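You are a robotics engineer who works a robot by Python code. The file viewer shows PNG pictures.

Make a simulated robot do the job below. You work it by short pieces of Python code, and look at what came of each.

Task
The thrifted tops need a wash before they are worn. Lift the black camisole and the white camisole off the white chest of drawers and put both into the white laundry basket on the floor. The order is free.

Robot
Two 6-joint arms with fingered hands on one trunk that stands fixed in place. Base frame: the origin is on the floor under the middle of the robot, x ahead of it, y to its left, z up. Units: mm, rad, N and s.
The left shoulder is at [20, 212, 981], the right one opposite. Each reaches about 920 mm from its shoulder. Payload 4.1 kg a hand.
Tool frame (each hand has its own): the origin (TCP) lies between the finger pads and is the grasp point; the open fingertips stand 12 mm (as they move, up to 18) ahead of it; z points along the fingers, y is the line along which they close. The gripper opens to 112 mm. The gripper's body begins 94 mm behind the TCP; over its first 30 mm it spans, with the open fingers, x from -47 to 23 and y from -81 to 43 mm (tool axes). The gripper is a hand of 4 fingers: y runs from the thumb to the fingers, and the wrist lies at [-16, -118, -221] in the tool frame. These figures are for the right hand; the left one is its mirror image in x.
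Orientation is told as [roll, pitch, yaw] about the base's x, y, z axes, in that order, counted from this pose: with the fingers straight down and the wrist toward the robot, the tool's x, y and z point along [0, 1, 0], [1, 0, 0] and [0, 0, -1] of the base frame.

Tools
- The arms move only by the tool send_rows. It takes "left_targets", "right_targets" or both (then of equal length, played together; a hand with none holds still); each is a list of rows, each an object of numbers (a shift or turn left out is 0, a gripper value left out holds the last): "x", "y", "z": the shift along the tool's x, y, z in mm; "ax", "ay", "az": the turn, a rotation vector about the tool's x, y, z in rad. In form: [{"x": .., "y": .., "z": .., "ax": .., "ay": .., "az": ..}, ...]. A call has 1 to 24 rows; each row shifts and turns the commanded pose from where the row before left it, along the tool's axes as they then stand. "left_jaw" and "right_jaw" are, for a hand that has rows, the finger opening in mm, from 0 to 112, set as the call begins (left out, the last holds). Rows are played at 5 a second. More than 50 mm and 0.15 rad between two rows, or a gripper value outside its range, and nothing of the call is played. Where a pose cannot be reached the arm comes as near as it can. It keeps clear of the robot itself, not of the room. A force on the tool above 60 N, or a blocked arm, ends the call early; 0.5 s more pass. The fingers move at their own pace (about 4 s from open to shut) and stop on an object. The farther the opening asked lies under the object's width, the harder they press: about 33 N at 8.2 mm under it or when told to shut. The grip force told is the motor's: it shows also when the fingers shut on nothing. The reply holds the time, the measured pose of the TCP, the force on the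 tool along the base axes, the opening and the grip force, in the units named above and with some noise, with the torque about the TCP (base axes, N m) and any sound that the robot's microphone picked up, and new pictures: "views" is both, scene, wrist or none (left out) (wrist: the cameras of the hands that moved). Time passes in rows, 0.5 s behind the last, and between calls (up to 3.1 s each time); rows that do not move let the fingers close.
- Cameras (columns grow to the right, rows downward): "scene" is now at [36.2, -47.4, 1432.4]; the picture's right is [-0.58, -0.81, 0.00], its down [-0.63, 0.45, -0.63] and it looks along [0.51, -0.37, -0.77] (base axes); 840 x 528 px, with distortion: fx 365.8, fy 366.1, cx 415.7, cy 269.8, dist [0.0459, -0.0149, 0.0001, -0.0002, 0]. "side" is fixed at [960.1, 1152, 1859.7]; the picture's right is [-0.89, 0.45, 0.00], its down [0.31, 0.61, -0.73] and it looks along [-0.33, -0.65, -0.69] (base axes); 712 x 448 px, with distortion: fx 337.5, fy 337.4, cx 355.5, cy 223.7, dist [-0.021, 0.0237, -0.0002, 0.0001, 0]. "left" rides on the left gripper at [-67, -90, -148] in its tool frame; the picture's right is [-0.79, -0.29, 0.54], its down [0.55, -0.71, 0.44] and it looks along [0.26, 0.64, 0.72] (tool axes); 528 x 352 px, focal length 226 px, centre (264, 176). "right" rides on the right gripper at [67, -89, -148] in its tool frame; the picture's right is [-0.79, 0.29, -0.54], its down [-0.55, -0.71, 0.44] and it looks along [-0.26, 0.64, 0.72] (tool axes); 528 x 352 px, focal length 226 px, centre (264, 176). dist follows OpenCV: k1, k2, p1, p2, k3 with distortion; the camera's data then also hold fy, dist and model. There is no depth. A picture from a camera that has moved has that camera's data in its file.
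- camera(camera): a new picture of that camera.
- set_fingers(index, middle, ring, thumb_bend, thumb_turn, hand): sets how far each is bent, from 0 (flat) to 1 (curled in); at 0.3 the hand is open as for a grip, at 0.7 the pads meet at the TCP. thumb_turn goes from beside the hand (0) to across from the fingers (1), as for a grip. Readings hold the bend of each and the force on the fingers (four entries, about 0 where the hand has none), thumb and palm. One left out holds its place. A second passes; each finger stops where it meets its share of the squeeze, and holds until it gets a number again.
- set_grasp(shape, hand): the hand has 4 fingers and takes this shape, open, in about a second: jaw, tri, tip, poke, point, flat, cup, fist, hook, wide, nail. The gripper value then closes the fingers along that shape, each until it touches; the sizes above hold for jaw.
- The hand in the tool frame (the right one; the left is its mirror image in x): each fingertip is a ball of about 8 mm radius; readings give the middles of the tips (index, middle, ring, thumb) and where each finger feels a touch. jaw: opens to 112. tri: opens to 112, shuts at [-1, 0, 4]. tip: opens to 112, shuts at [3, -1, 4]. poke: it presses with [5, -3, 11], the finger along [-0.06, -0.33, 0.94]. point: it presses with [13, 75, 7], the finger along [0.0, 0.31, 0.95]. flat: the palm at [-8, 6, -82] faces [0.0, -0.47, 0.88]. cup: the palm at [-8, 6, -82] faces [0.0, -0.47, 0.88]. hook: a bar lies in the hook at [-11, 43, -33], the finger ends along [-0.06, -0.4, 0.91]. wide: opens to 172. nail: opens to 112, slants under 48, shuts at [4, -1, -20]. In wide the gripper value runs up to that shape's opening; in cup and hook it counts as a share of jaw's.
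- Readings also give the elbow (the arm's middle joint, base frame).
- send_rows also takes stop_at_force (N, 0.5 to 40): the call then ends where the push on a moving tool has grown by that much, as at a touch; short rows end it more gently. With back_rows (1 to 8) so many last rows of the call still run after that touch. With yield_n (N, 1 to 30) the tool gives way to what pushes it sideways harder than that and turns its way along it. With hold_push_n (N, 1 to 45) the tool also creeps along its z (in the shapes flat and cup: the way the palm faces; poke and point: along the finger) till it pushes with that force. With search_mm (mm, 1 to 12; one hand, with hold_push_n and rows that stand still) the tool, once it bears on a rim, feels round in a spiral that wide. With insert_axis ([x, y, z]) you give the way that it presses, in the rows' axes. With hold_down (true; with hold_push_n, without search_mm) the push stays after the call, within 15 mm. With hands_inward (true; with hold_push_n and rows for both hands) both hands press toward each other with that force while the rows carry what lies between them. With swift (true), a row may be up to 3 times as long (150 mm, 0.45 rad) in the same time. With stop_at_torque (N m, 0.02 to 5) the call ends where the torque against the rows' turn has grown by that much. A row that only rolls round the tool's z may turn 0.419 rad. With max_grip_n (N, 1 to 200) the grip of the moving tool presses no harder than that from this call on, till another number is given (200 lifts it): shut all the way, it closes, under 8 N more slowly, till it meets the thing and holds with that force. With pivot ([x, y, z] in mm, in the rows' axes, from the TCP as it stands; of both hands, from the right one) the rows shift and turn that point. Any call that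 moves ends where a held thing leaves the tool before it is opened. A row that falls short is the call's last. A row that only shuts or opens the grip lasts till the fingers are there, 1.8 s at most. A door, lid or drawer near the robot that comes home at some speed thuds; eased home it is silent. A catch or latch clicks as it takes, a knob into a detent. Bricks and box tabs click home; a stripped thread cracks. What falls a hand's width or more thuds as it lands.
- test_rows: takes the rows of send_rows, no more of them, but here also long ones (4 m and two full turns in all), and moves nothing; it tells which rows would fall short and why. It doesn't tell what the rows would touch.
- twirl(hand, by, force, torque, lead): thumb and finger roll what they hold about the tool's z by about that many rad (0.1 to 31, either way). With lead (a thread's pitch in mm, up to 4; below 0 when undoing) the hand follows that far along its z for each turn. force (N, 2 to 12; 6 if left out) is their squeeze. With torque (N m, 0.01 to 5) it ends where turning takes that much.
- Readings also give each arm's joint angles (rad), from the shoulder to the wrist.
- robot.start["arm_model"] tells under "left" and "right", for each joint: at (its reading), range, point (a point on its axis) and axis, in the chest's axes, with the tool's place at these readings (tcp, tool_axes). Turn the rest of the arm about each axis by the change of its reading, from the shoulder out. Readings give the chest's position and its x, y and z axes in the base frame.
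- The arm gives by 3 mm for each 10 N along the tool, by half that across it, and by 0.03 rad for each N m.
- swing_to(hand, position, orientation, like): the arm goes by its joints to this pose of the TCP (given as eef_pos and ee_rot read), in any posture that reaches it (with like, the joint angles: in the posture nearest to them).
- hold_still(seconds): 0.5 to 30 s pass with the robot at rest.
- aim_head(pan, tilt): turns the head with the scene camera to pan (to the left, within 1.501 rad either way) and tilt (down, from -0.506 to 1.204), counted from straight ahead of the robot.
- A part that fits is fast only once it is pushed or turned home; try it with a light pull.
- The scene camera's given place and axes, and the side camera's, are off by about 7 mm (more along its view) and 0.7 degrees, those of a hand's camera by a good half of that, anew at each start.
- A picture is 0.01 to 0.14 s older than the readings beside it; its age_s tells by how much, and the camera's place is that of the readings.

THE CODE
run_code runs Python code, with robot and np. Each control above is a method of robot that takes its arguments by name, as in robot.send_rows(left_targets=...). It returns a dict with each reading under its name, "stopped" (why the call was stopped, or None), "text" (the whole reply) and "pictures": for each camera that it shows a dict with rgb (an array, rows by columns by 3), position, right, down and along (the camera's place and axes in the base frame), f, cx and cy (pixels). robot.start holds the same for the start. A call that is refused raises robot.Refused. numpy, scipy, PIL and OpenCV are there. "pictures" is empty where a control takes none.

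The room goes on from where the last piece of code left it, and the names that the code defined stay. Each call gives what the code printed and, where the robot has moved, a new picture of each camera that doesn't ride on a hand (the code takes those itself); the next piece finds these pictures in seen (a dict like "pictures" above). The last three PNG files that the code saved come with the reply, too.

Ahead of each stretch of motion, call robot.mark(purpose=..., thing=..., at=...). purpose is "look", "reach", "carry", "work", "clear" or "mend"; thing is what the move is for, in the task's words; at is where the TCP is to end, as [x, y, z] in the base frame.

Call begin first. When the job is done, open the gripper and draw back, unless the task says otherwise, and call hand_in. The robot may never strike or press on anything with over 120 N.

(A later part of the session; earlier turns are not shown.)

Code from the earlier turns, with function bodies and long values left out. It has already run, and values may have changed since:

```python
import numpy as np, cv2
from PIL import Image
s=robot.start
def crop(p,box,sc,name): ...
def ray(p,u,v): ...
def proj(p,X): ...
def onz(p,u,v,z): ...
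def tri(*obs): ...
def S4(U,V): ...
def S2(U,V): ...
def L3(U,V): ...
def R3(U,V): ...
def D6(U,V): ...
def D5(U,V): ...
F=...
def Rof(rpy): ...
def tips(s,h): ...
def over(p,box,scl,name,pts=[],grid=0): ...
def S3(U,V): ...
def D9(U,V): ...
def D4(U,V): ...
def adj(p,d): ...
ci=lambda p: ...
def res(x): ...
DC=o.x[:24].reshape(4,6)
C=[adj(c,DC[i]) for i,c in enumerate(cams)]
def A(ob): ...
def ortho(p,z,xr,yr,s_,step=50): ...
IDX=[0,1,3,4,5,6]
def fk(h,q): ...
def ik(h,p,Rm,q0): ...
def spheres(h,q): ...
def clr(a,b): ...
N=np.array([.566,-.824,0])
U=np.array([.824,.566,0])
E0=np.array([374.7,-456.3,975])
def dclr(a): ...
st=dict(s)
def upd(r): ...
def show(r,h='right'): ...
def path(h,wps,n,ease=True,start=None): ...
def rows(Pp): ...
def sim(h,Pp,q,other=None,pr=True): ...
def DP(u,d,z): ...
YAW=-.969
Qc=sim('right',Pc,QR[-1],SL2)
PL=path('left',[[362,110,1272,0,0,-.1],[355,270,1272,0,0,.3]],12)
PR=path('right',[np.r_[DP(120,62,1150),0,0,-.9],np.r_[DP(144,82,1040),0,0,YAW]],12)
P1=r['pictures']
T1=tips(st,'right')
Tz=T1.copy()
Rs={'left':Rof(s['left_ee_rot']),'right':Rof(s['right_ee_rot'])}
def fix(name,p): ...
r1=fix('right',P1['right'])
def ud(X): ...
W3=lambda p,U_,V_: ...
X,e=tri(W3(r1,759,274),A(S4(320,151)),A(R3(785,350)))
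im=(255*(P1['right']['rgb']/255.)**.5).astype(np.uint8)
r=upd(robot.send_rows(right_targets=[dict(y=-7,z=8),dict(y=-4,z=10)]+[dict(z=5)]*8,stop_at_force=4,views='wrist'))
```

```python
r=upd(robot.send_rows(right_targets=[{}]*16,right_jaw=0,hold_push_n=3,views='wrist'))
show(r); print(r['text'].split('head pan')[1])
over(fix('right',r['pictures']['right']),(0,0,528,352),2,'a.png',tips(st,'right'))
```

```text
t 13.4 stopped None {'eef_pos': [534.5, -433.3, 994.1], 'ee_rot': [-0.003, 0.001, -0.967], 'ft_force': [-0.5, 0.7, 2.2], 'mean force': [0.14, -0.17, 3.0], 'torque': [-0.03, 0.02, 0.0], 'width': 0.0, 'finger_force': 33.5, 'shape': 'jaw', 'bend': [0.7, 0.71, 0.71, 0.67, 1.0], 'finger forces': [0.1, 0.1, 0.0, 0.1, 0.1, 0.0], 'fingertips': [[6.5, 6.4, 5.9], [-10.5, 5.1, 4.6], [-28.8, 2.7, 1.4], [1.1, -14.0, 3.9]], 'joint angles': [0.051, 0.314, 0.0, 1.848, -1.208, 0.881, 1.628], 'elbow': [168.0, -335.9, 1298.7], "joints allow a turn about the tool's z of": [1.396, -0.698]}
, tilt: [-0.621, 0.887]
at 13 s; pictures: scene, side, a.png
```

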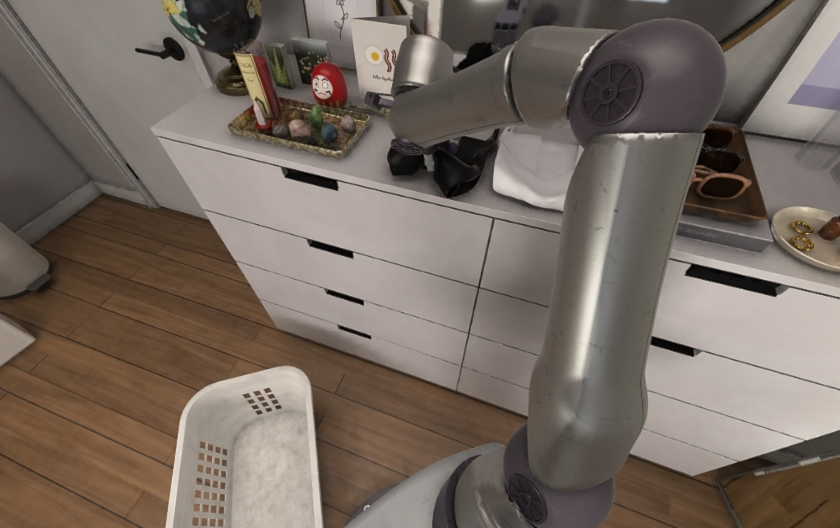

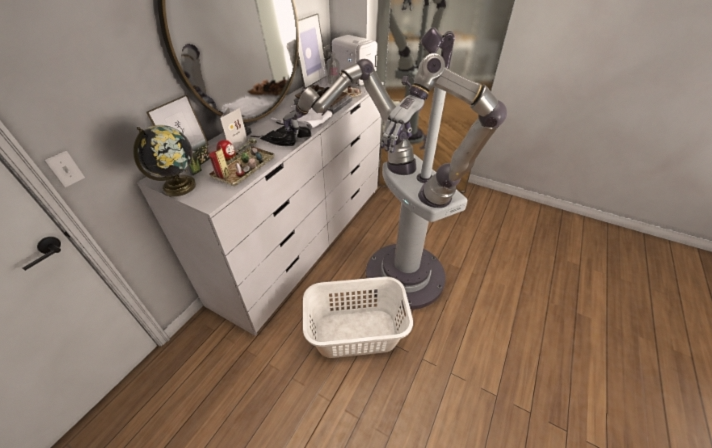

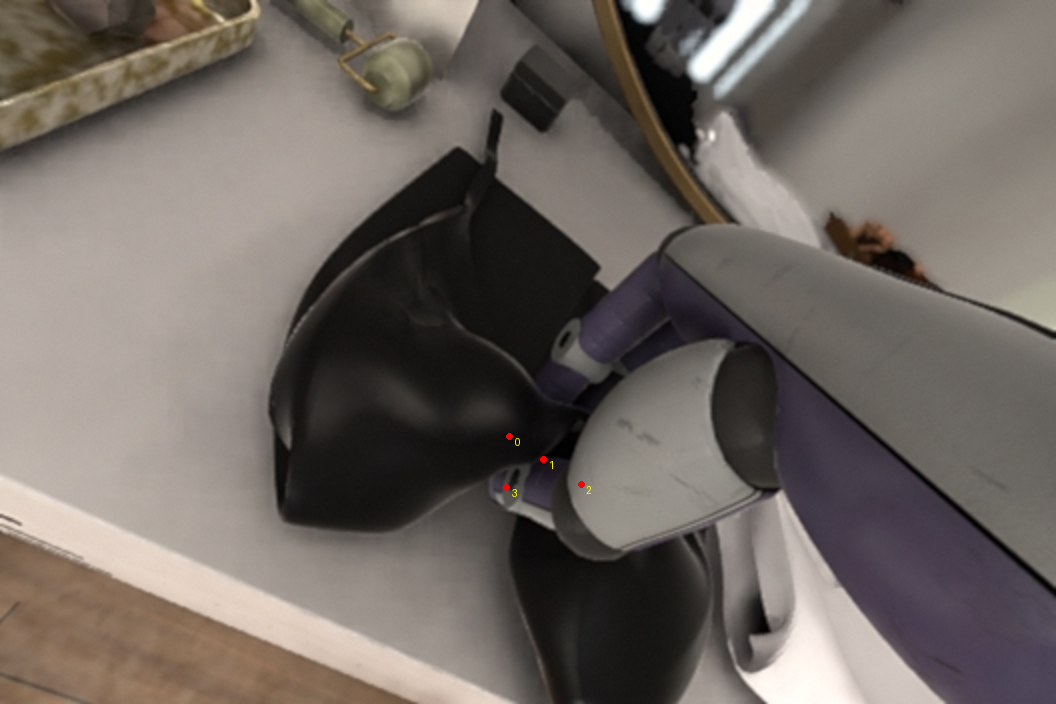

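```python
robot.mark(purpose='carry',thing='black camisole',at=[510,205,420])
Pp=path('right',[np.r_[DP(144,62,1120),0,0,YAW],np.r_[DP(140,20,1265),0,0,-.92]],12)
r=upd(robot.send_rows(right_targets=rows(Pp),views='wrist'))
show(r); print(r['text'].split('head pan')[1])
crop(r['pictures']['right'],(0,0,528,352),2,'a.png')
p=robot.camera(camera='side')['pictures']['side']; crop(p,(200,20,400,180),5,'b.png')
```

```text
t 16.2 stopped None {'eef_pos': [502.6, -393.1, 1263.2], 'ee_rot': [0.005, 0.005, -0.92], 'ft_force': [0.3, 0.7, -0.1], 'torque': [-0.02, 0.02, -0.01], 'width': 0.0, 'finger_force': 32.5, 'shape': 'jaw', 'bend': [0.69, 0.71, 0.71, 0.67, 1.0], 'finger forces': [0.0, 0.0, 0.0, 0.0, 0.0, 0.0], 'fingertips': [[6.5, 6.4, 5.9], [-10.5, 5.1, 4.6], [-28.8, 2.7, 1.4], [1.1, -14.0, 3.9]], 'joint angles': [-0.293, 0.354, 0.0, 0.894, -0.92, 1.621, 0.953], 'elbow': [177.3, -284.8, 1313.2], "joints allow a turn about the tool's z of": [0.349, -1.047]}
, tilt: [-0.621, 0.887]
at 16 s; pictures: scene, side, a.png, b.png
```

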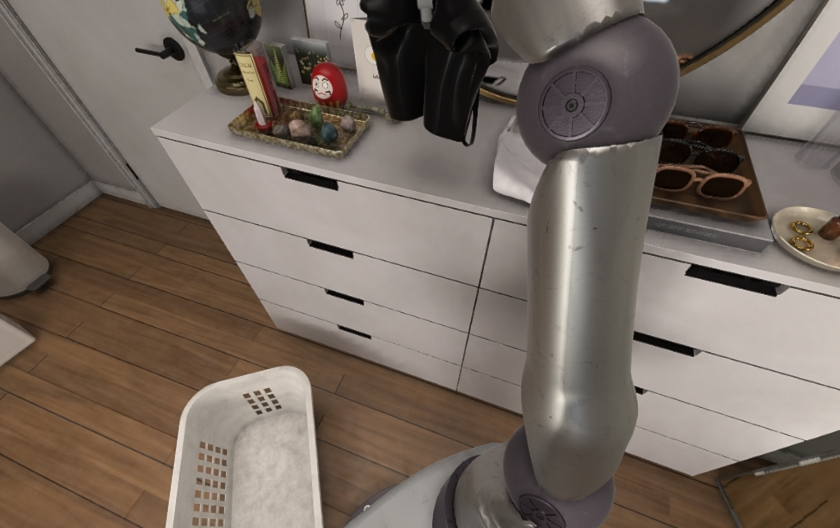

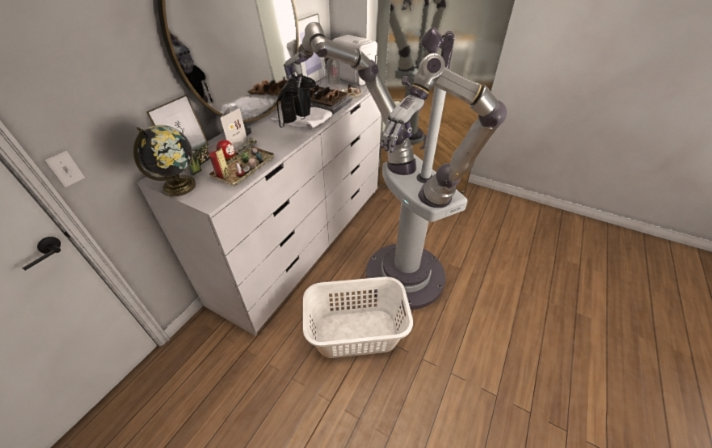

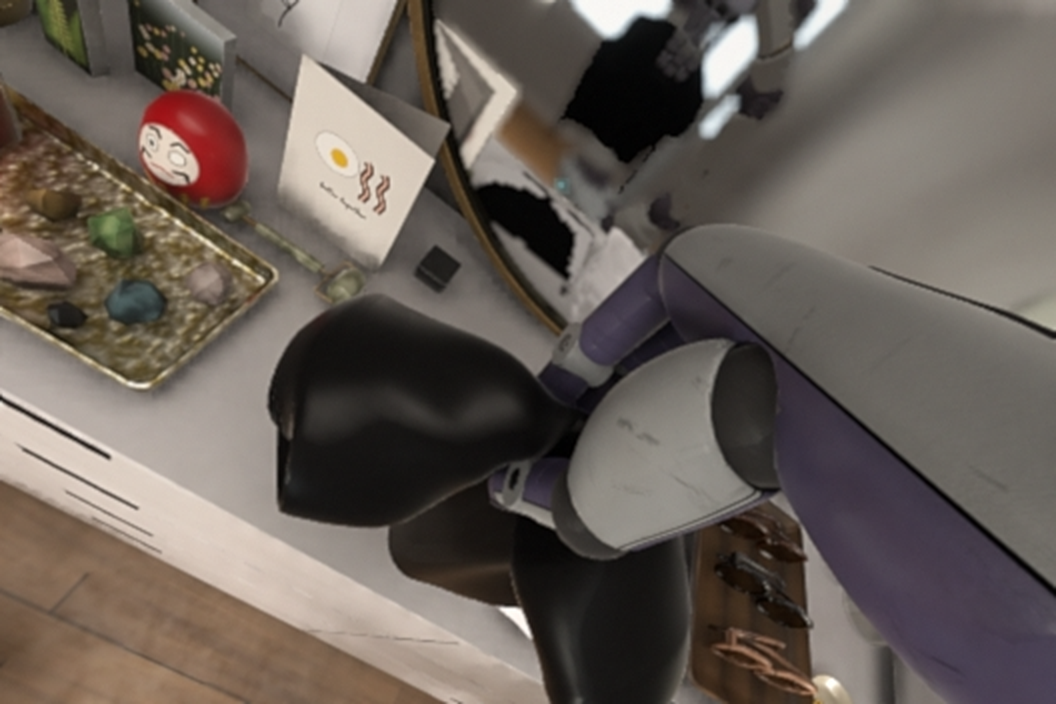

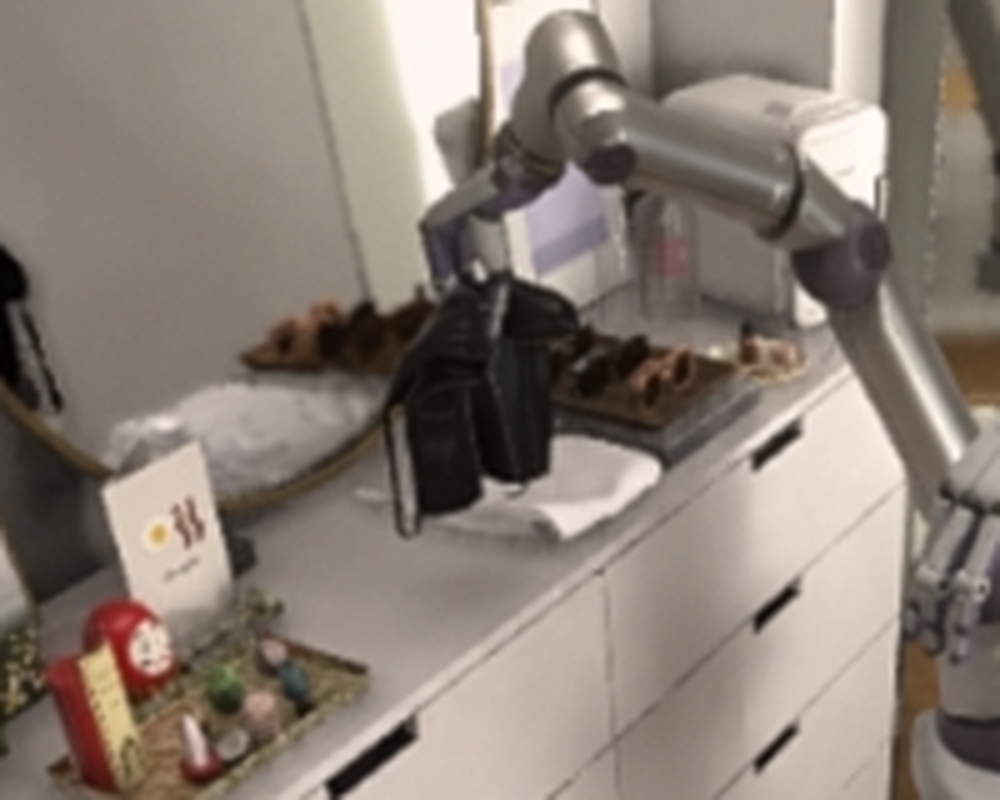

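```python
l1=fix('left',P1['left'])
ims=[ortho(c,265,(150,850),(-120,580),.8,100) for c in (l1,C[1])]
W=Image.new('RGB',(ims[0].width*2,ims[0].height))
for i,m in enumerate(ims): W.paste(m,(i*m.width,0))
W.save('a.png')
BC=np.array([500,226]); BA=np.array([.93,-.366])
for a in (60,0,-60):
    xy=BC+a*BA+np.array([-.366,-.93])*10
    best=[]
    for yaw in (0,.2,.4):
      for pit in (-.1,.1,.25):
        for rol in (0,.2,.4,-.2):
            q=Qc[-1]; zz=999
            for z in range(480,250,-10):
                q2,e=ik('right',np.r_[xy,z],Rof([rol,pit,yaw]),q)
                if e>.5: break
                q=q2;zz=z
            best.append((zz,rol,pit,yaw,list(q[IDX].round(2))))
    best.sort(); print(xy); [print('  ',b[:4],np.array(b[4])) for b in best[:4]]; print('  up',[b[:4] for b in best if b[1]==0][:3])
```

```text
[552.14 194.74]
   (410, 0, -0.1, 0.4) [-0.32  2.04  0.84 -2.66  0.44  2.42]
   (410, 0.2, -0.1, 0) [-0.35  2.05  0.9  -2.52  0.59  2.76]
   (410, 0.2, -0.1, 0.2) [-0.27  2.03  0.86 -2.81  0.45  2.79]
   (410, 0.2, 0.1, 0) [-0.38  2.04  0.82 -2.08  0.38  2.39]
  up [(410, 0, -0.1, 0.4), (420, 0, -0.1, 0.2), (420, 0, 0.1, 0.2)]
[496.34 216.7 ]
   (390, 0.2, 0.1, 0) [-0.43  2.06  0.94 -2.26  0.46  2.64]
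   (390, 0.2, 0.1, 0.2) [-0.37  2.05  0.91 -2.46  0.34  2.59]
   (390, 0.2, 0.1, 0.4) [-0.31  2.06  0.82 -2.63  0.19  2.53]
   (400, 0, -0.1, 0.4) [-0.4   2.04  1.   -2.68  0.58  2.54]
  up [(400, 0, -0.1, 0.4), (400, 0, 0.1, 0.2), (400, 0, 0.1, 0.4)]
[440.54 238.66]
   (380, 0.2, 0.1, 0.2) [-0.45  2.06  1.03 -2.54  0.45  2.77]
   (380, 0.2, 0.1, 0.4) [-0.39  2.06  0.96 -2.75  0.32  2.72]
   (380, 0.2, 0.25, 0) [-0.53  2.06  0.98 -2.02  0.38  2.55]
   (380, 0.2, 0.25, 0.2) [-0.48  2.06  0.96 -2.11  0.29  2.4 ]
  up [(390, 0, 0.1, 0.2), (390, 0, 0.1, 0.4), (400, 0, -0.1, 0.2)]
at 16 s; pictures: a.png
```

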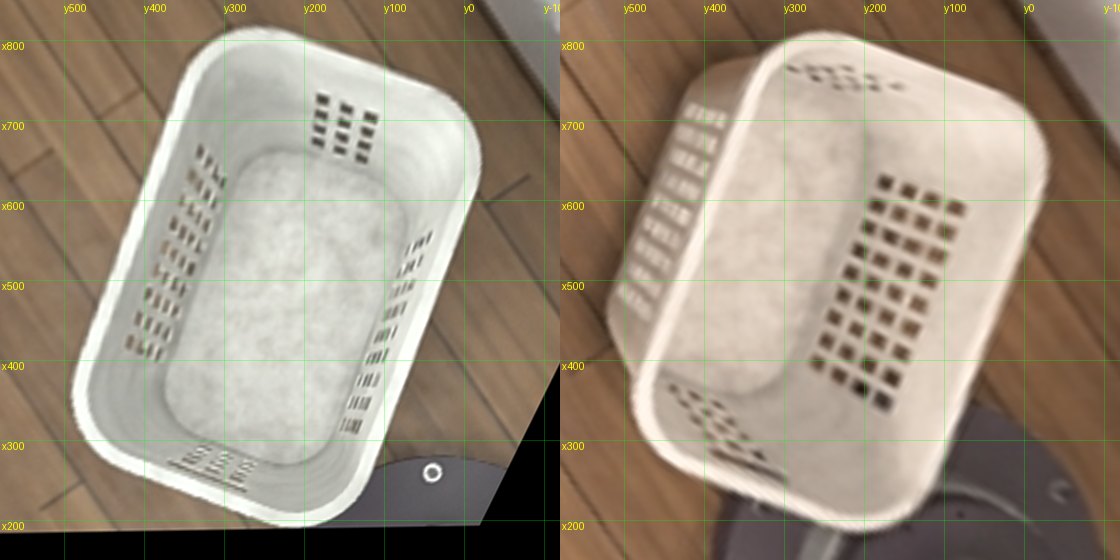

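```python
SL2=spheres('left',np.array(st['left_joint angles']))
Pp=path('right',[[450,-220,1225,0,0,-.62],[470,20,975,0,0,-.22],[512,180,720,.05,.02,.1],[520,210,575,.1,.05,.2]],24)
print(np.linalg.norm(np.diff(Pp[:,:3],axis=0),axis=1).round())
Q=sim('right',Pp,np.array(st['right_joint angles']),SL2,pr=False)
cl=min(clr(spheres('right',q),SL2) for q in Q); print('clear',cl, np.abs(np.diff(Q,axis=0)).max())
t=robot.test_rows(right_targets=rows(Pp))['text']; print(t)
assert cl>100 and t.startswith('every')
r=upd(robot.send_rows(right_targets=rows(Pp),views='wrist'))
show(r); print(r['text'].split('head pan')[1])
crop(r['pictures']['right'],(0,0,528,352),2,'a.png')
p=robot.camera(camera='side')['pictures']['side']; crop(p,(260,160,480,380),4,'b.png')
p=robot.camera(camera='left')['pictures']['left']; crop(p,(300,150,528,352),4,'c.png')
```

```text
[17. 34. 47. 44. 41. 39. 42. 44. 47. 48. 48. 47. 45. 45. 46. 46. 46. 45.
 44. 43. 44. 45. 32. 16.]
clear 172.85878535890058 0.1687387099889155
every row is in reach
right fingertips at the last pose, as now bent (base frame): [[525.0, 215.0, 567.0], [526.0, 197.0, 565.0], [528.0, 178.0, 568.0], [506.0, 204.0, 568.0]]
t 24.2 stopped None {'eef_pos': [520.7, 206.0, 571.1], 'ee_rot': [0.092, 0.05, 0.195], 'ft_force': [0.8, -0.4, -0.5], 'torque': [-0.01, -0.02, -0.01], 'width': 0.0, 'finger_force': 32.8, 'shape': 'jaw', 'bend': [0.68, 0.71, 0.72, 0.68, 1.0], 'finger forces': [0.0, 0.1, 0.0, 0.0, 0.1, 0.1], 'fingertips': [[6.5, 6.4, 5.9], [-11.4, 3.6, 4.7], [-28.3, 1.0, 0.7], [4.1, -12.8, 3.5]], 'joint angles': [-0.515, 1.546, 0.0, 1.485, -2.292, 0.499, 2.519], 'elbow': [346.8, -31.0, 1018.5], "joints allow a turn about the tool's z of": [1.047, -0.349]}
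, tilt: [-0.621, 0.887]
at 25 s; pictures: scene, side, a.png, b.png, c.png
```

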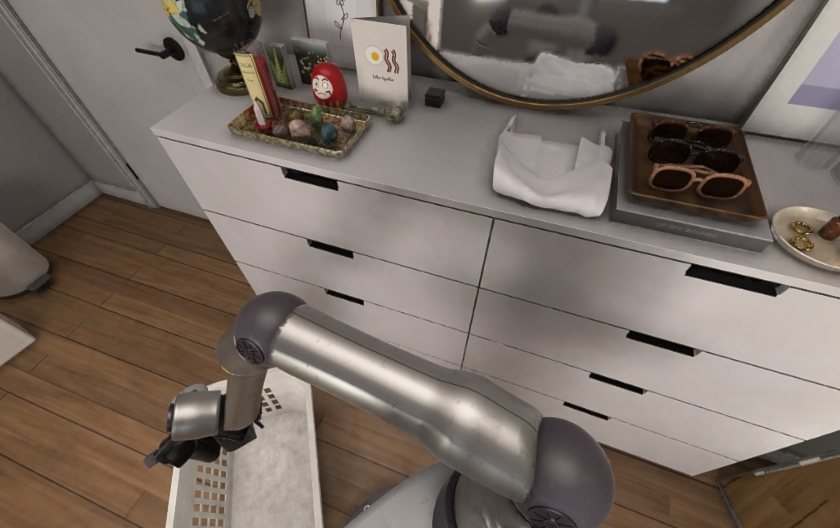

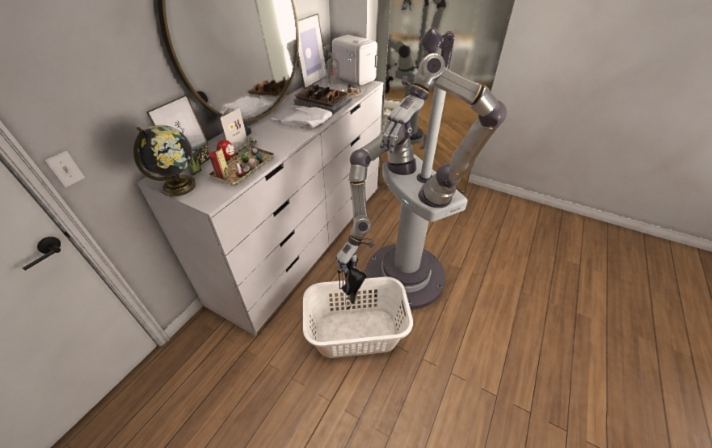

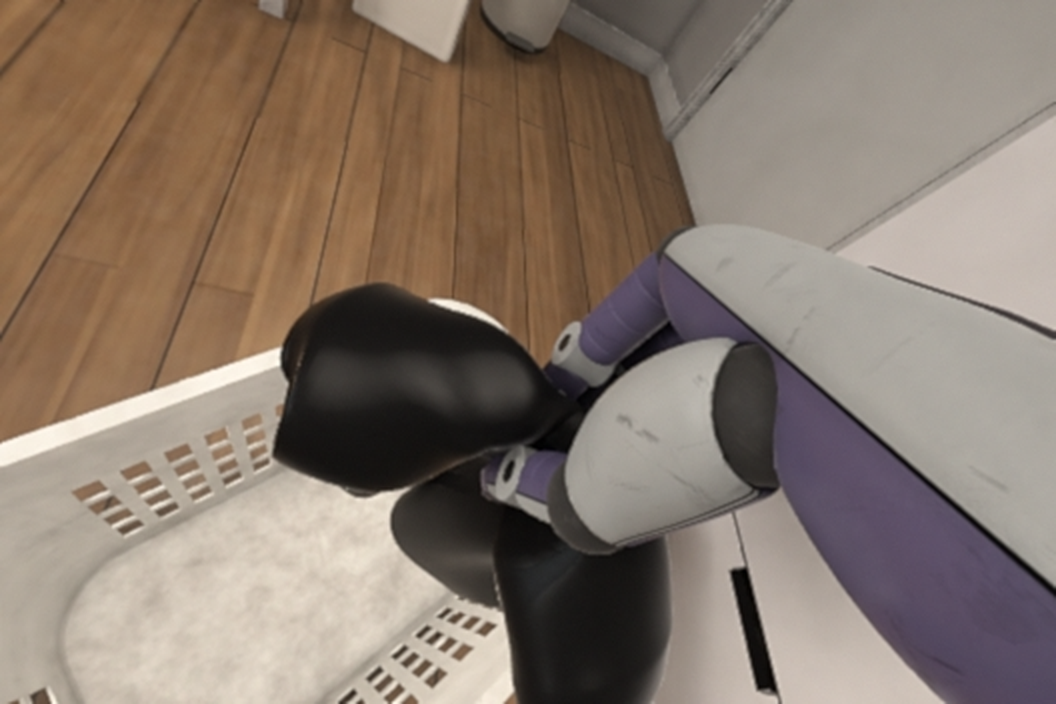

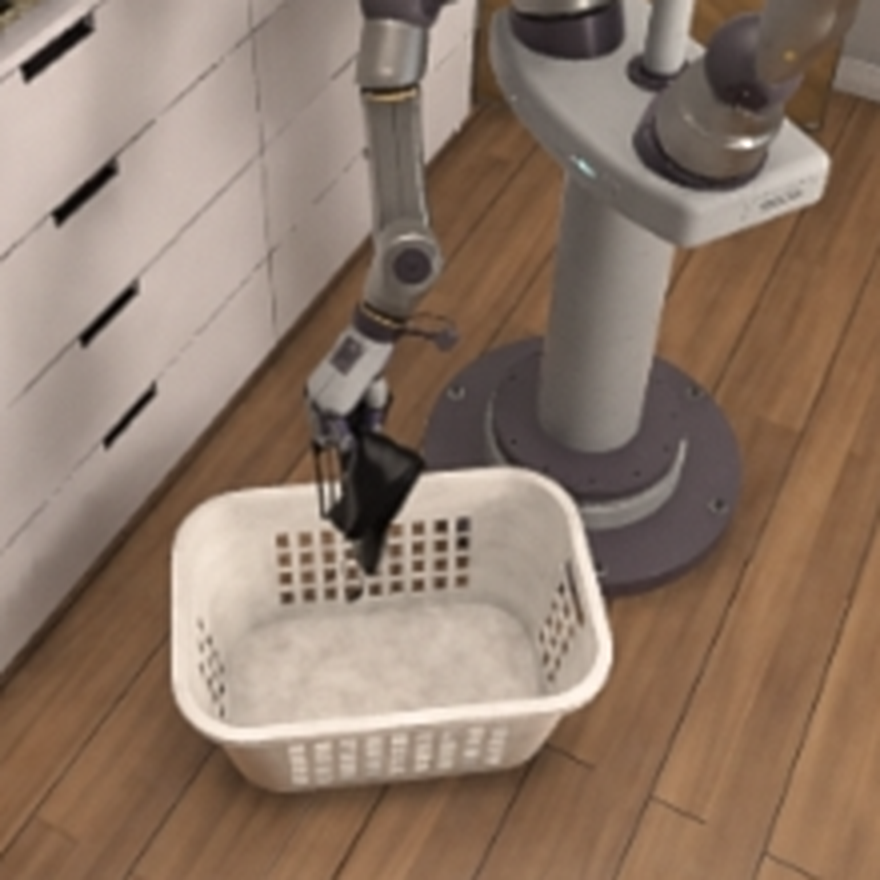

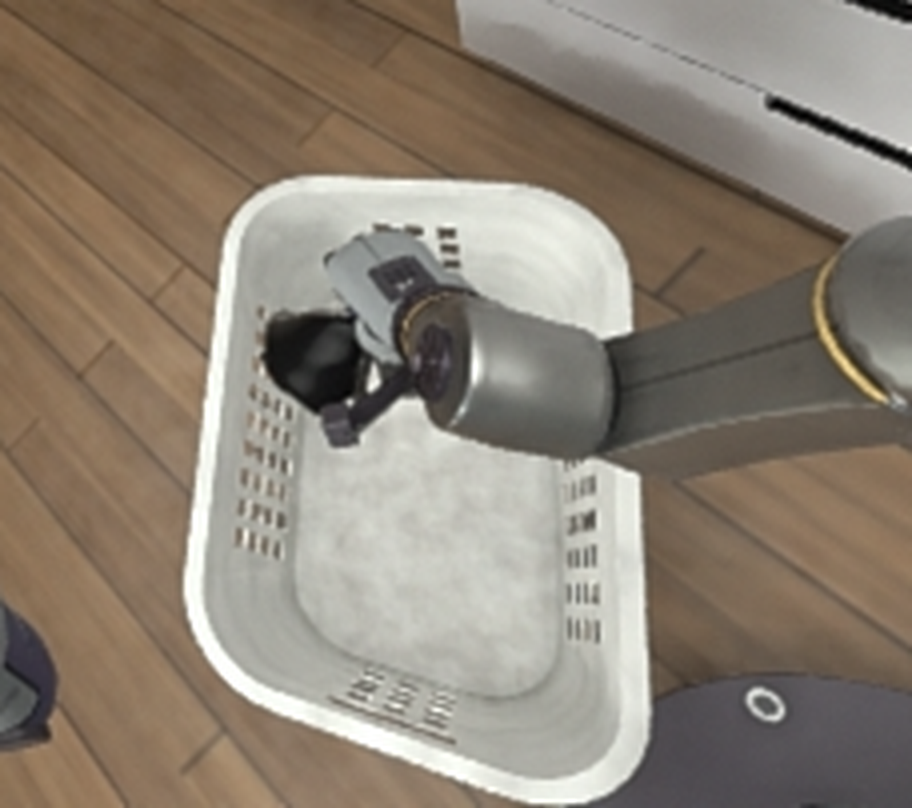

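```python
for z in (400,410,420,430,440):
    Pp=path('right',[[518,212,z,.14,.05,.28]],7)
    t=robot.test_rows(right_targets=rows(Pp))['text']; print(z,t[:160])
    if t.startswith('every'): break
r=upd(robot.send_rows(right_targets=rows(Pp)))
show(r); print(r['text'].split('head pan')[1])
assert r['stopped'] is None
p=robot.camera(camera='side')['pictures']['side']; crop(p,(260,200,480,380),4,'b.png')
robot.mark(purpose='clear',thing='black camisole',at=[518,212,z])
r=upd(robot.send_rows(right_targets=[{}]*4,right_jaw=100,views='wrist'))
show(r); print(r['text'].split('head pan')[1])
crop(r['pictures']['right'],(0,0,528,352),2,'a.png')
p=robot.camera(camera='left')['pictures']['left']; crop(p,(300,150,528,352),4,'c.png')
```

```text
400 every row is in reach
right fingertips at the last pose, as now bent (base frame): [[522.0, 222.0, 396.0], [523.0, 203.0, 394.0], [525.0, 186.0, 395.0], [503.0,
t 27.1 stopped None {'eef_pos': [515.8, 212.8, 401.9], 'ee_rot': [0.143, 0.051, 0.285], 'ft_force': [-0.5, -1.0, -1.2], 'torque': [-0.03, 0.0, -0.01], 'width': 0.0, 'finger_force': 33.3, 'shape': 'jaw', 'bend': [0.68, 0.71, 0.72, 0.68, 1.0], 'finger forces': [0.1, 0.0, 0.0, 0.0, 0.0, 0.0], 'fingertips': [[7.1, 8.6, 4.7], [-11.4, 3.6, 4.7], [-28.3, 1.0, 0.7], [5.4, -12.0, 4.4]], 'joint angles': [-0.36, 2.028, 0.0, 0.892, -2.475, 0.34, 2.482], 'elbow': [319.4, -40.9, 831.6], "joints allow a turn about the tool's z of": [0.175, -0.175]}
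, tilt: [-0.621, 0.887]
t 28.6 stopped None {'eef_pos': [515.6, 212.6, 401.7], 'ee_rot': [0.144, 0.049, 0.283], 'ft_force': [0.4, 0.3, 0.2], 'mean force': [0.26, 0.03, -0.15], 'torque': [0.0, 0.02, -0.01], 'width': 100.4, 'finger_force': 0.1, 'shape': 'jaw', 'bend': [0.35, 0.34, 0.34, 0.34, 0.98], 'finger forces': [0.0, 0.0, 0.1, 0.0, 0.1, 0.1], 'fingertips': [[10.6, 57.2, 5.1], [-11.0, 58.1, 5.6], [-33.8, 58.4, 0.8], [-0.4, -58.9, 2.7]], 'joint angles': [-0.358, 2.028, 0.0, 0.892, -2.482, 0.34, 2.487], 'elbow': [319.4, -40.9, 831.6], "joints allow a turn about the tool's z of": [0.175, -0.175]}
, tilt: [-0.621, 0.887]
at 29 s; pictures: scene, side, b.png, a.png, c.png
```

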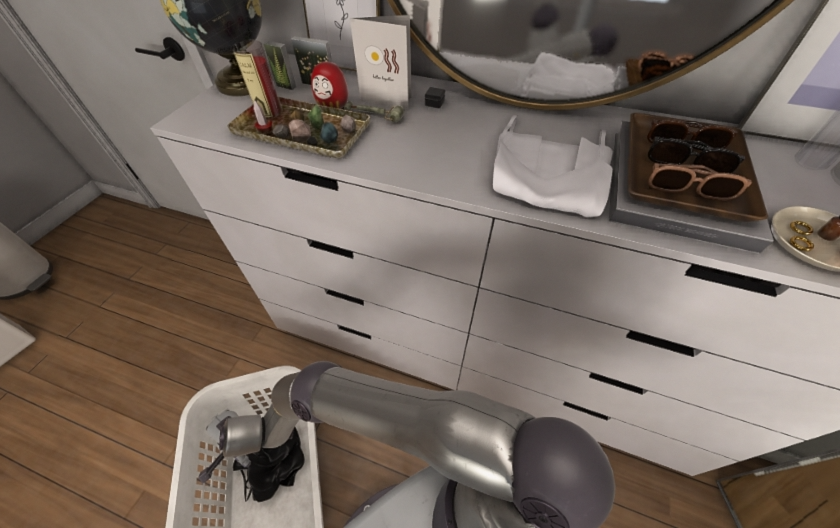

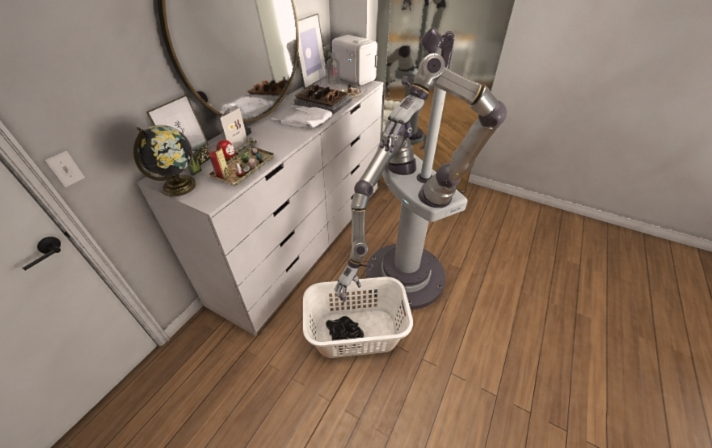

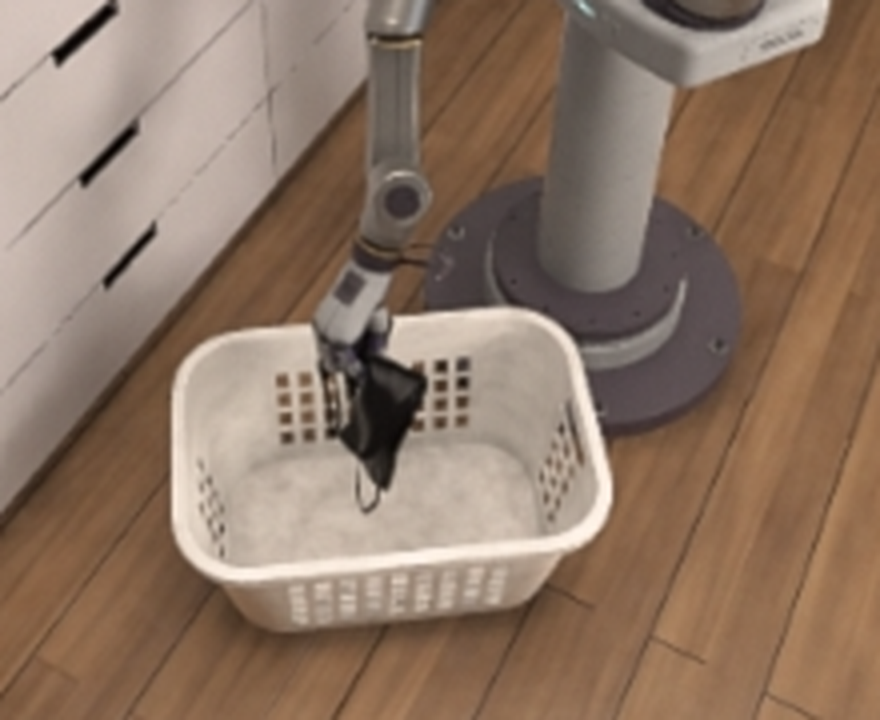

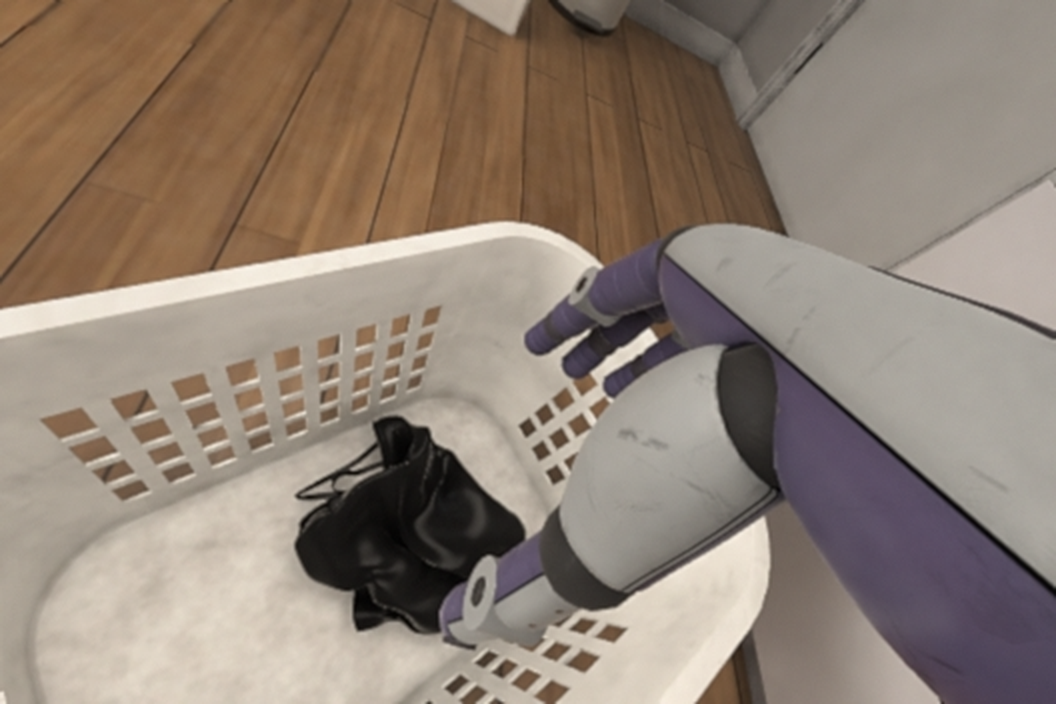

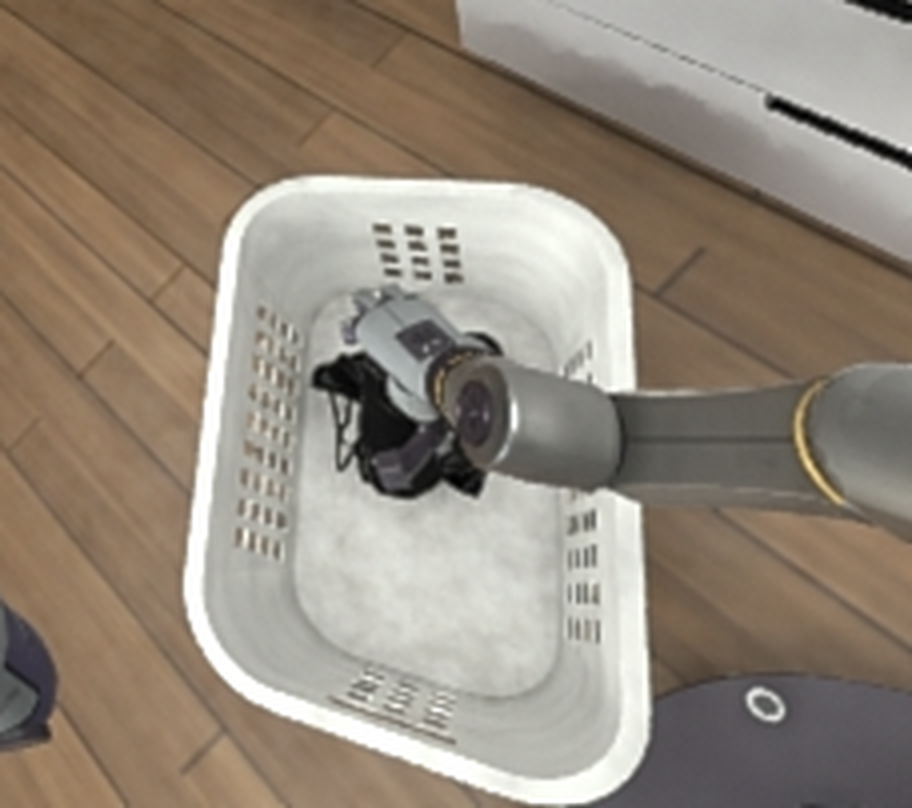

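```python
s2=fix('scene',seen['scene'])
crop(seen['scene'],(460,90,660,250),5,'a.png')
for px in [(536,478),(640,520),(720,550),(800,562),(900,587),(960,582),(1008,390),(730,440),(1000,600)]:
    print(px,ud(onz(*A(S4(*px)),980)))
Pp=path('right',[[478,50,720,.05,.02,-.15],[410,-220,1005,0,0,-.65],np.r_[DP(-15,-10,1075),0,0,-.92],np.r_[DP(-75,70,1050),0,0,YAW]],24)
print(np.linalg.norm(np.diff(Pp[:,:3],axis=0),axis=1).round())
Q=sim('right',Pp,np.array(st['right_joint angles']),SL2)
print(robot.test_rows(right_targets=rows(Pp))['text'])
```

```text
(536, 478) [ 15.6  52.9 980. ]
(640, 520) [-36.8  39.  980. ]
(720, 550) [-74.9  30.3 980. ]
(800, 562) [-110.   34.  980.]
(900, 587) [-153.5   31.8  980. ]
(960, 582) [-178.    43.8  980. ]
(1008, 390) [-192.5  197.1  980. ]
(730, 440) [-67.7 112.3 980. ]
(1000, 600) [-195.    37.5  980. ]
[18. 36. 51. 51. 51. 50. 50. 49. 50. 52. 53. 53. 52. 51. 49. 47. 48. 52.
 53. 52. 49. 49. 36. 18.]
[516. 213. 402.] [0.14 0.05 0.28] [-0.36  2.03  0.89 -2.48  0.34  2.49] 0.0 oth 257 mast 99 dr 316
[514. 206. 419.] [0.14 0.05 0.26] [-0.36  1.96  1.02 -2.53  0.4   2.56] 0.0 oth 258 mast 102 dr 307
[511. 193. 452.] [0.13 0.04 0.22] [-0.38  1.83  1.22 -2.55  0.49  2.64] 0.0 oth 261 mast 105 dr 295
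[507. 173. 499.] [0.11 0.04 0.16] [-0.4   1.68  1.46 -2.54  0.59  2.71] 0.0 oth 264 mast 106 dr 283
[502. 152. 545.] [0.1  0.04 0.1 ] [-0.42  1.54  1.65 -2.49  0.66  2.75] 0.0 oth 268 mast 108 dr 276
[497. 129. 590.] [0.08 0.03 0.04] [-0.44  1.41  1.81 -2.44  0.71  2.78] 0.0 oth 273 mast 109 dr 278
[491. 104. 634.] [ 0.07  0.03 -0.02] [-0.46  1.28  1.95 -2.37  0.74  2.79] 0.0 oth 279 mast 110 dr 286
[485.  79. 676.] [ 0.06  0.02 -0.08] [-0.47  1.16  2.07 -2.3   0.76  2.79] 0.0 oth 283 mast 111 dr 294
[479.  52. 717.] [ 0.05  0.02 -0.14] [-0.49  1.03  2.17 -2.21  0.77  2.77] 0.0 oth 277 mast 113 dr 280
[472.  24. 757.] [ 0.04  0.02 -0.21] [-0.5   0.91  2.26 -2.11  0.77  2.72] 0.0 oth 276 mast 115 dr 259
[464.  -6. 799.] [ 0.03  0.01 -0.27] [-0.52  0.77  2.33 -1.98  0.76  2.65] 0.0 oth 282 mast 117 dr 238
[456. -37. 841.] [ 0.02  0.01 -0.34] [-0.54  0.64  2.38 -1.83  0.76  2.55] 0.0 oth 281 mast 118 dr 215
[447. -71. 881.] [ 0.02  0.01 -0.4 ] [-0.55  0.5   2.41 -1.66  0.78  2.41] 0.0 oth 278 mast 118 dr 192
[ 438. -106.  919.] [ 0.01  0.   -0.47] [-0.57  0.38  2.42 -1.49  0.82  2.27] 0.0 oth 284 mast 118 dr 168
[ 429. -143.  953.] [ 0.    0.   -0.53] [-0.56  0.26  2.41 -1.36  0.87  2.14] 0.0 oth 299 mast 118 dr 143
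[ 420. -181.  982.] [ 0.    0.   -0.59] [-0.54  0.16  2.4  -1.26  0.93  2.02] 0.0 oth 304 mast 118 dr 118
[ 410. -220. 1005.] [ 0.    0.   -0.65] [-0.5   0.07  2.38 -1.19  0.98  1.92] 0.0 oth 304 mast 118 dr 94
[ 399. -263. 1025.] [ 0.    0.   -0.71] [-0.44 -0.02  2.36 -1.15  1.01  1.82] 0.0 oth 304 mast 118 dr 76
[ 386. -309. 1044.] [ 0.    0.   -0.77] [-0.36 -0.1   2.33 -1.12  1.04  1.72] 0.0 oth 304 mast 118 dr 67
[ 373. -358. 1060.] [ 0.    0.   -0.83] [-0.25 -0.17  2.28 -1.1   1.05  1.6 ] 0.0 oth 304 mast 118 dr 69
[ 363. -407. 1071.] [ 0.    0.   -0.88] [-0.11 -0.2   2.23 -1.08  1.01  1.48] 0.0 oth 304 mast 118 dr 79
[ 357. -456. 1075.] [ 0.    0.   -0.92] [ 0.05 -0.21  2.16 -1.06  0.94  1.36] 0.0 oth 304 mast 118 dr 83
[ 354. -505. 1068.] [ 0.    0.   -0.95] [ 0.22 -0.18  2.1  -1.04  0.83  1.25] 0.0 oth 304 mast 118 dr 76
[ 353. -539. 1057.] [ 0.    0.   -0.96] [ 0.34 -0.14  2.06 -1.03  0.74  1.18] 0.0 oth 304 mast 118 dr 65
[ 353. -556. 1050.] [ 0.    0.   -0.97] [ 0.4  -0.12  2.04 -1.02  0.7   1.15] 0.0 oth 304 mast 118 dr 58
every row is in reach
right fingertips at the last pose, as now bent (base frame): [[396.0, -597.0, 1045.0], [378.0, -610.0, 1045.0], [359.0, -623.0, 1050.0], [321.0, -507.0, 1047.0]]
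at 29 s; pictures: scene, side, a.png
```

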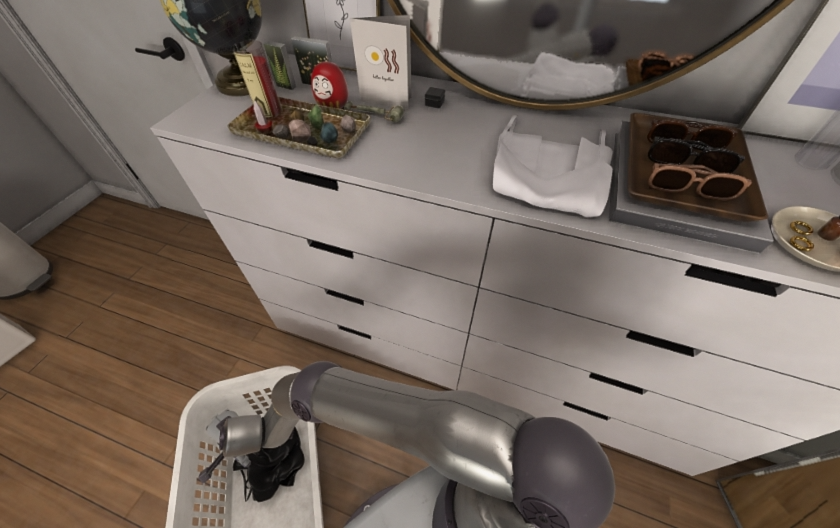

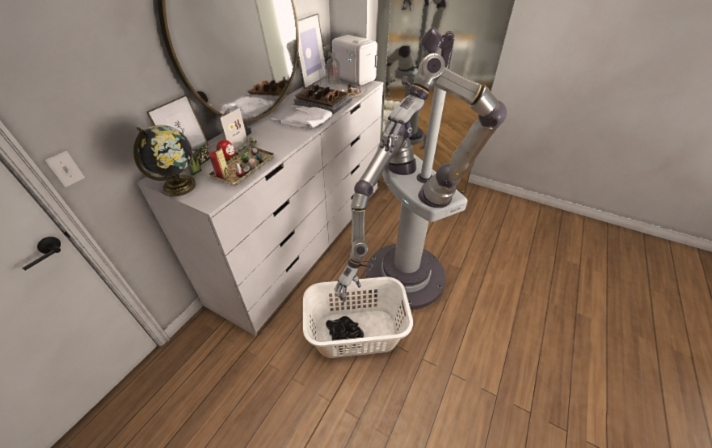

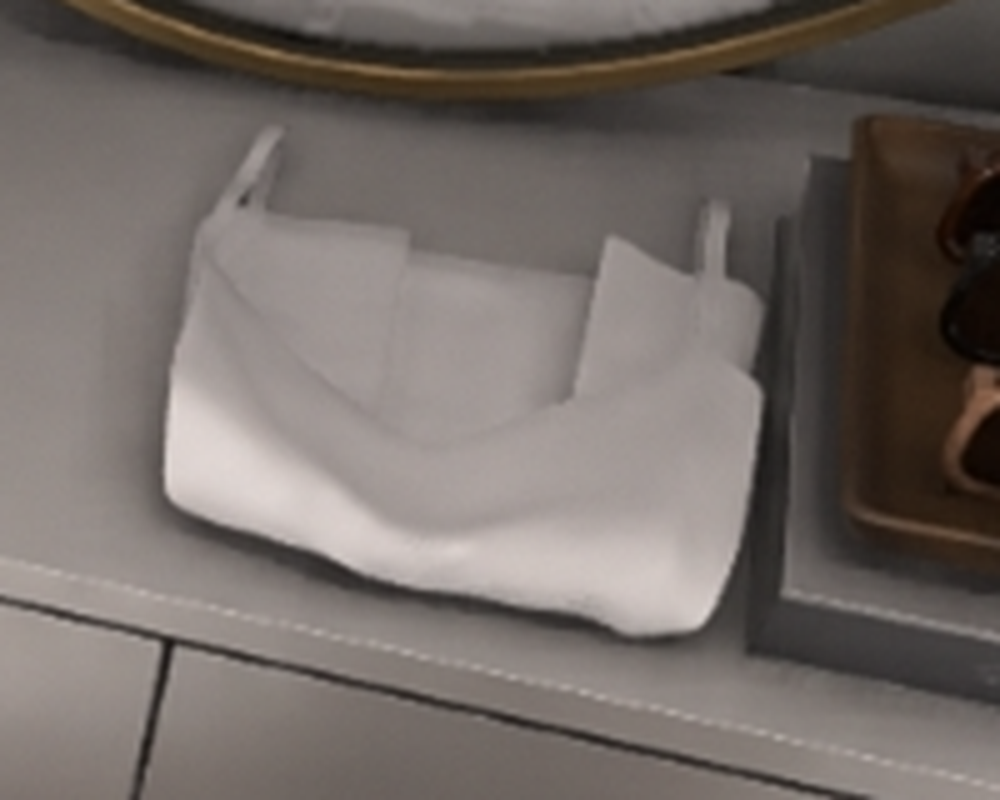

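```python
def path2(h,wps,n,e=(.5,.9)):
    D=path(h,wps,400,ease=False); d=np.r_[0,np.cumsum(np.linalg.norm(np.diff(D[:,:3],axis=0),axis=1))]
    w=np.ones(n); w[[0,-1]]=e[0]; w[[1,-2]]=e[1]; t=np.r_[0,np.cumsum(w)]/w.sum()*d[-1]
    return np.array([np.interp(t,d,D[:,i]) for i in range(6)]).T
Pp=path2('right',[[478,50,720,.05,.02,-.15],[410,-220,1005,0,0,-.65],np.r_[DP(-12,-10,1075),0,0,-.92],np.r_[DP(-72,72,1052),0,0,YAW]],24)
print(np.linalg.norm(np.diff(Pp[:,:3],axis=0),axis=1).max())
robot.mark(purpose='reach',thing='white camisole',at=[float(v) for v in DP(-74,76,990).round()])
r=upd(robot.send_rows(right_targets=rows(Pp),views='both'))
show(r); print(r['text'].split('head pan')[1]); print(ud(st['right_eef_pos']))
T1=tips(st,'right'); Tz=T1.copy(); Tz[:,2]=980
r2=fix('right',r['pictures']['right'])
over(r2,(0,0,528,352),3,'a.png',np.vstack([T1,Tz]))
```

```text
49.134234867178826
t 33.9 stopped None {'eef_pos': [356.3, -554.6, 1051.1], 'ee_rot': [-0.001, 0.0, -0.966], 'ft_force': [-0.6, -0.8, 0.0], 'torque': [0.0, -0.01, 0.01], 'width': 100.4, 'finger_force': 0.1, 'shape': 'jaw', 'bend': [0.35, 0.34, 0.34, 0.34, 0.98], 'finger forces': [0.0, 0.0, 0.0, 0.1, 0.1, 0.0], 'fingertips': [[10.6, 57.2, 5.1], [-11.0, 58.1, 5.6], [-33.8, 58.4, 0.8], [-0.4, -58.9, 2.7]], 'joint angles': [0.386, -0.11, 0.0, 2.033, -1.026, 0.709, 1.148], 'elbow': [16.0, -338.3, 1332.9], "joints allow a turn about the tool's z of": [1.92, -0.349]}
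, tilt: [-0.621, 0.887]
[ -70.8   70.6 1051.1]
at 34 s; pictures: scene, side, a.png
```

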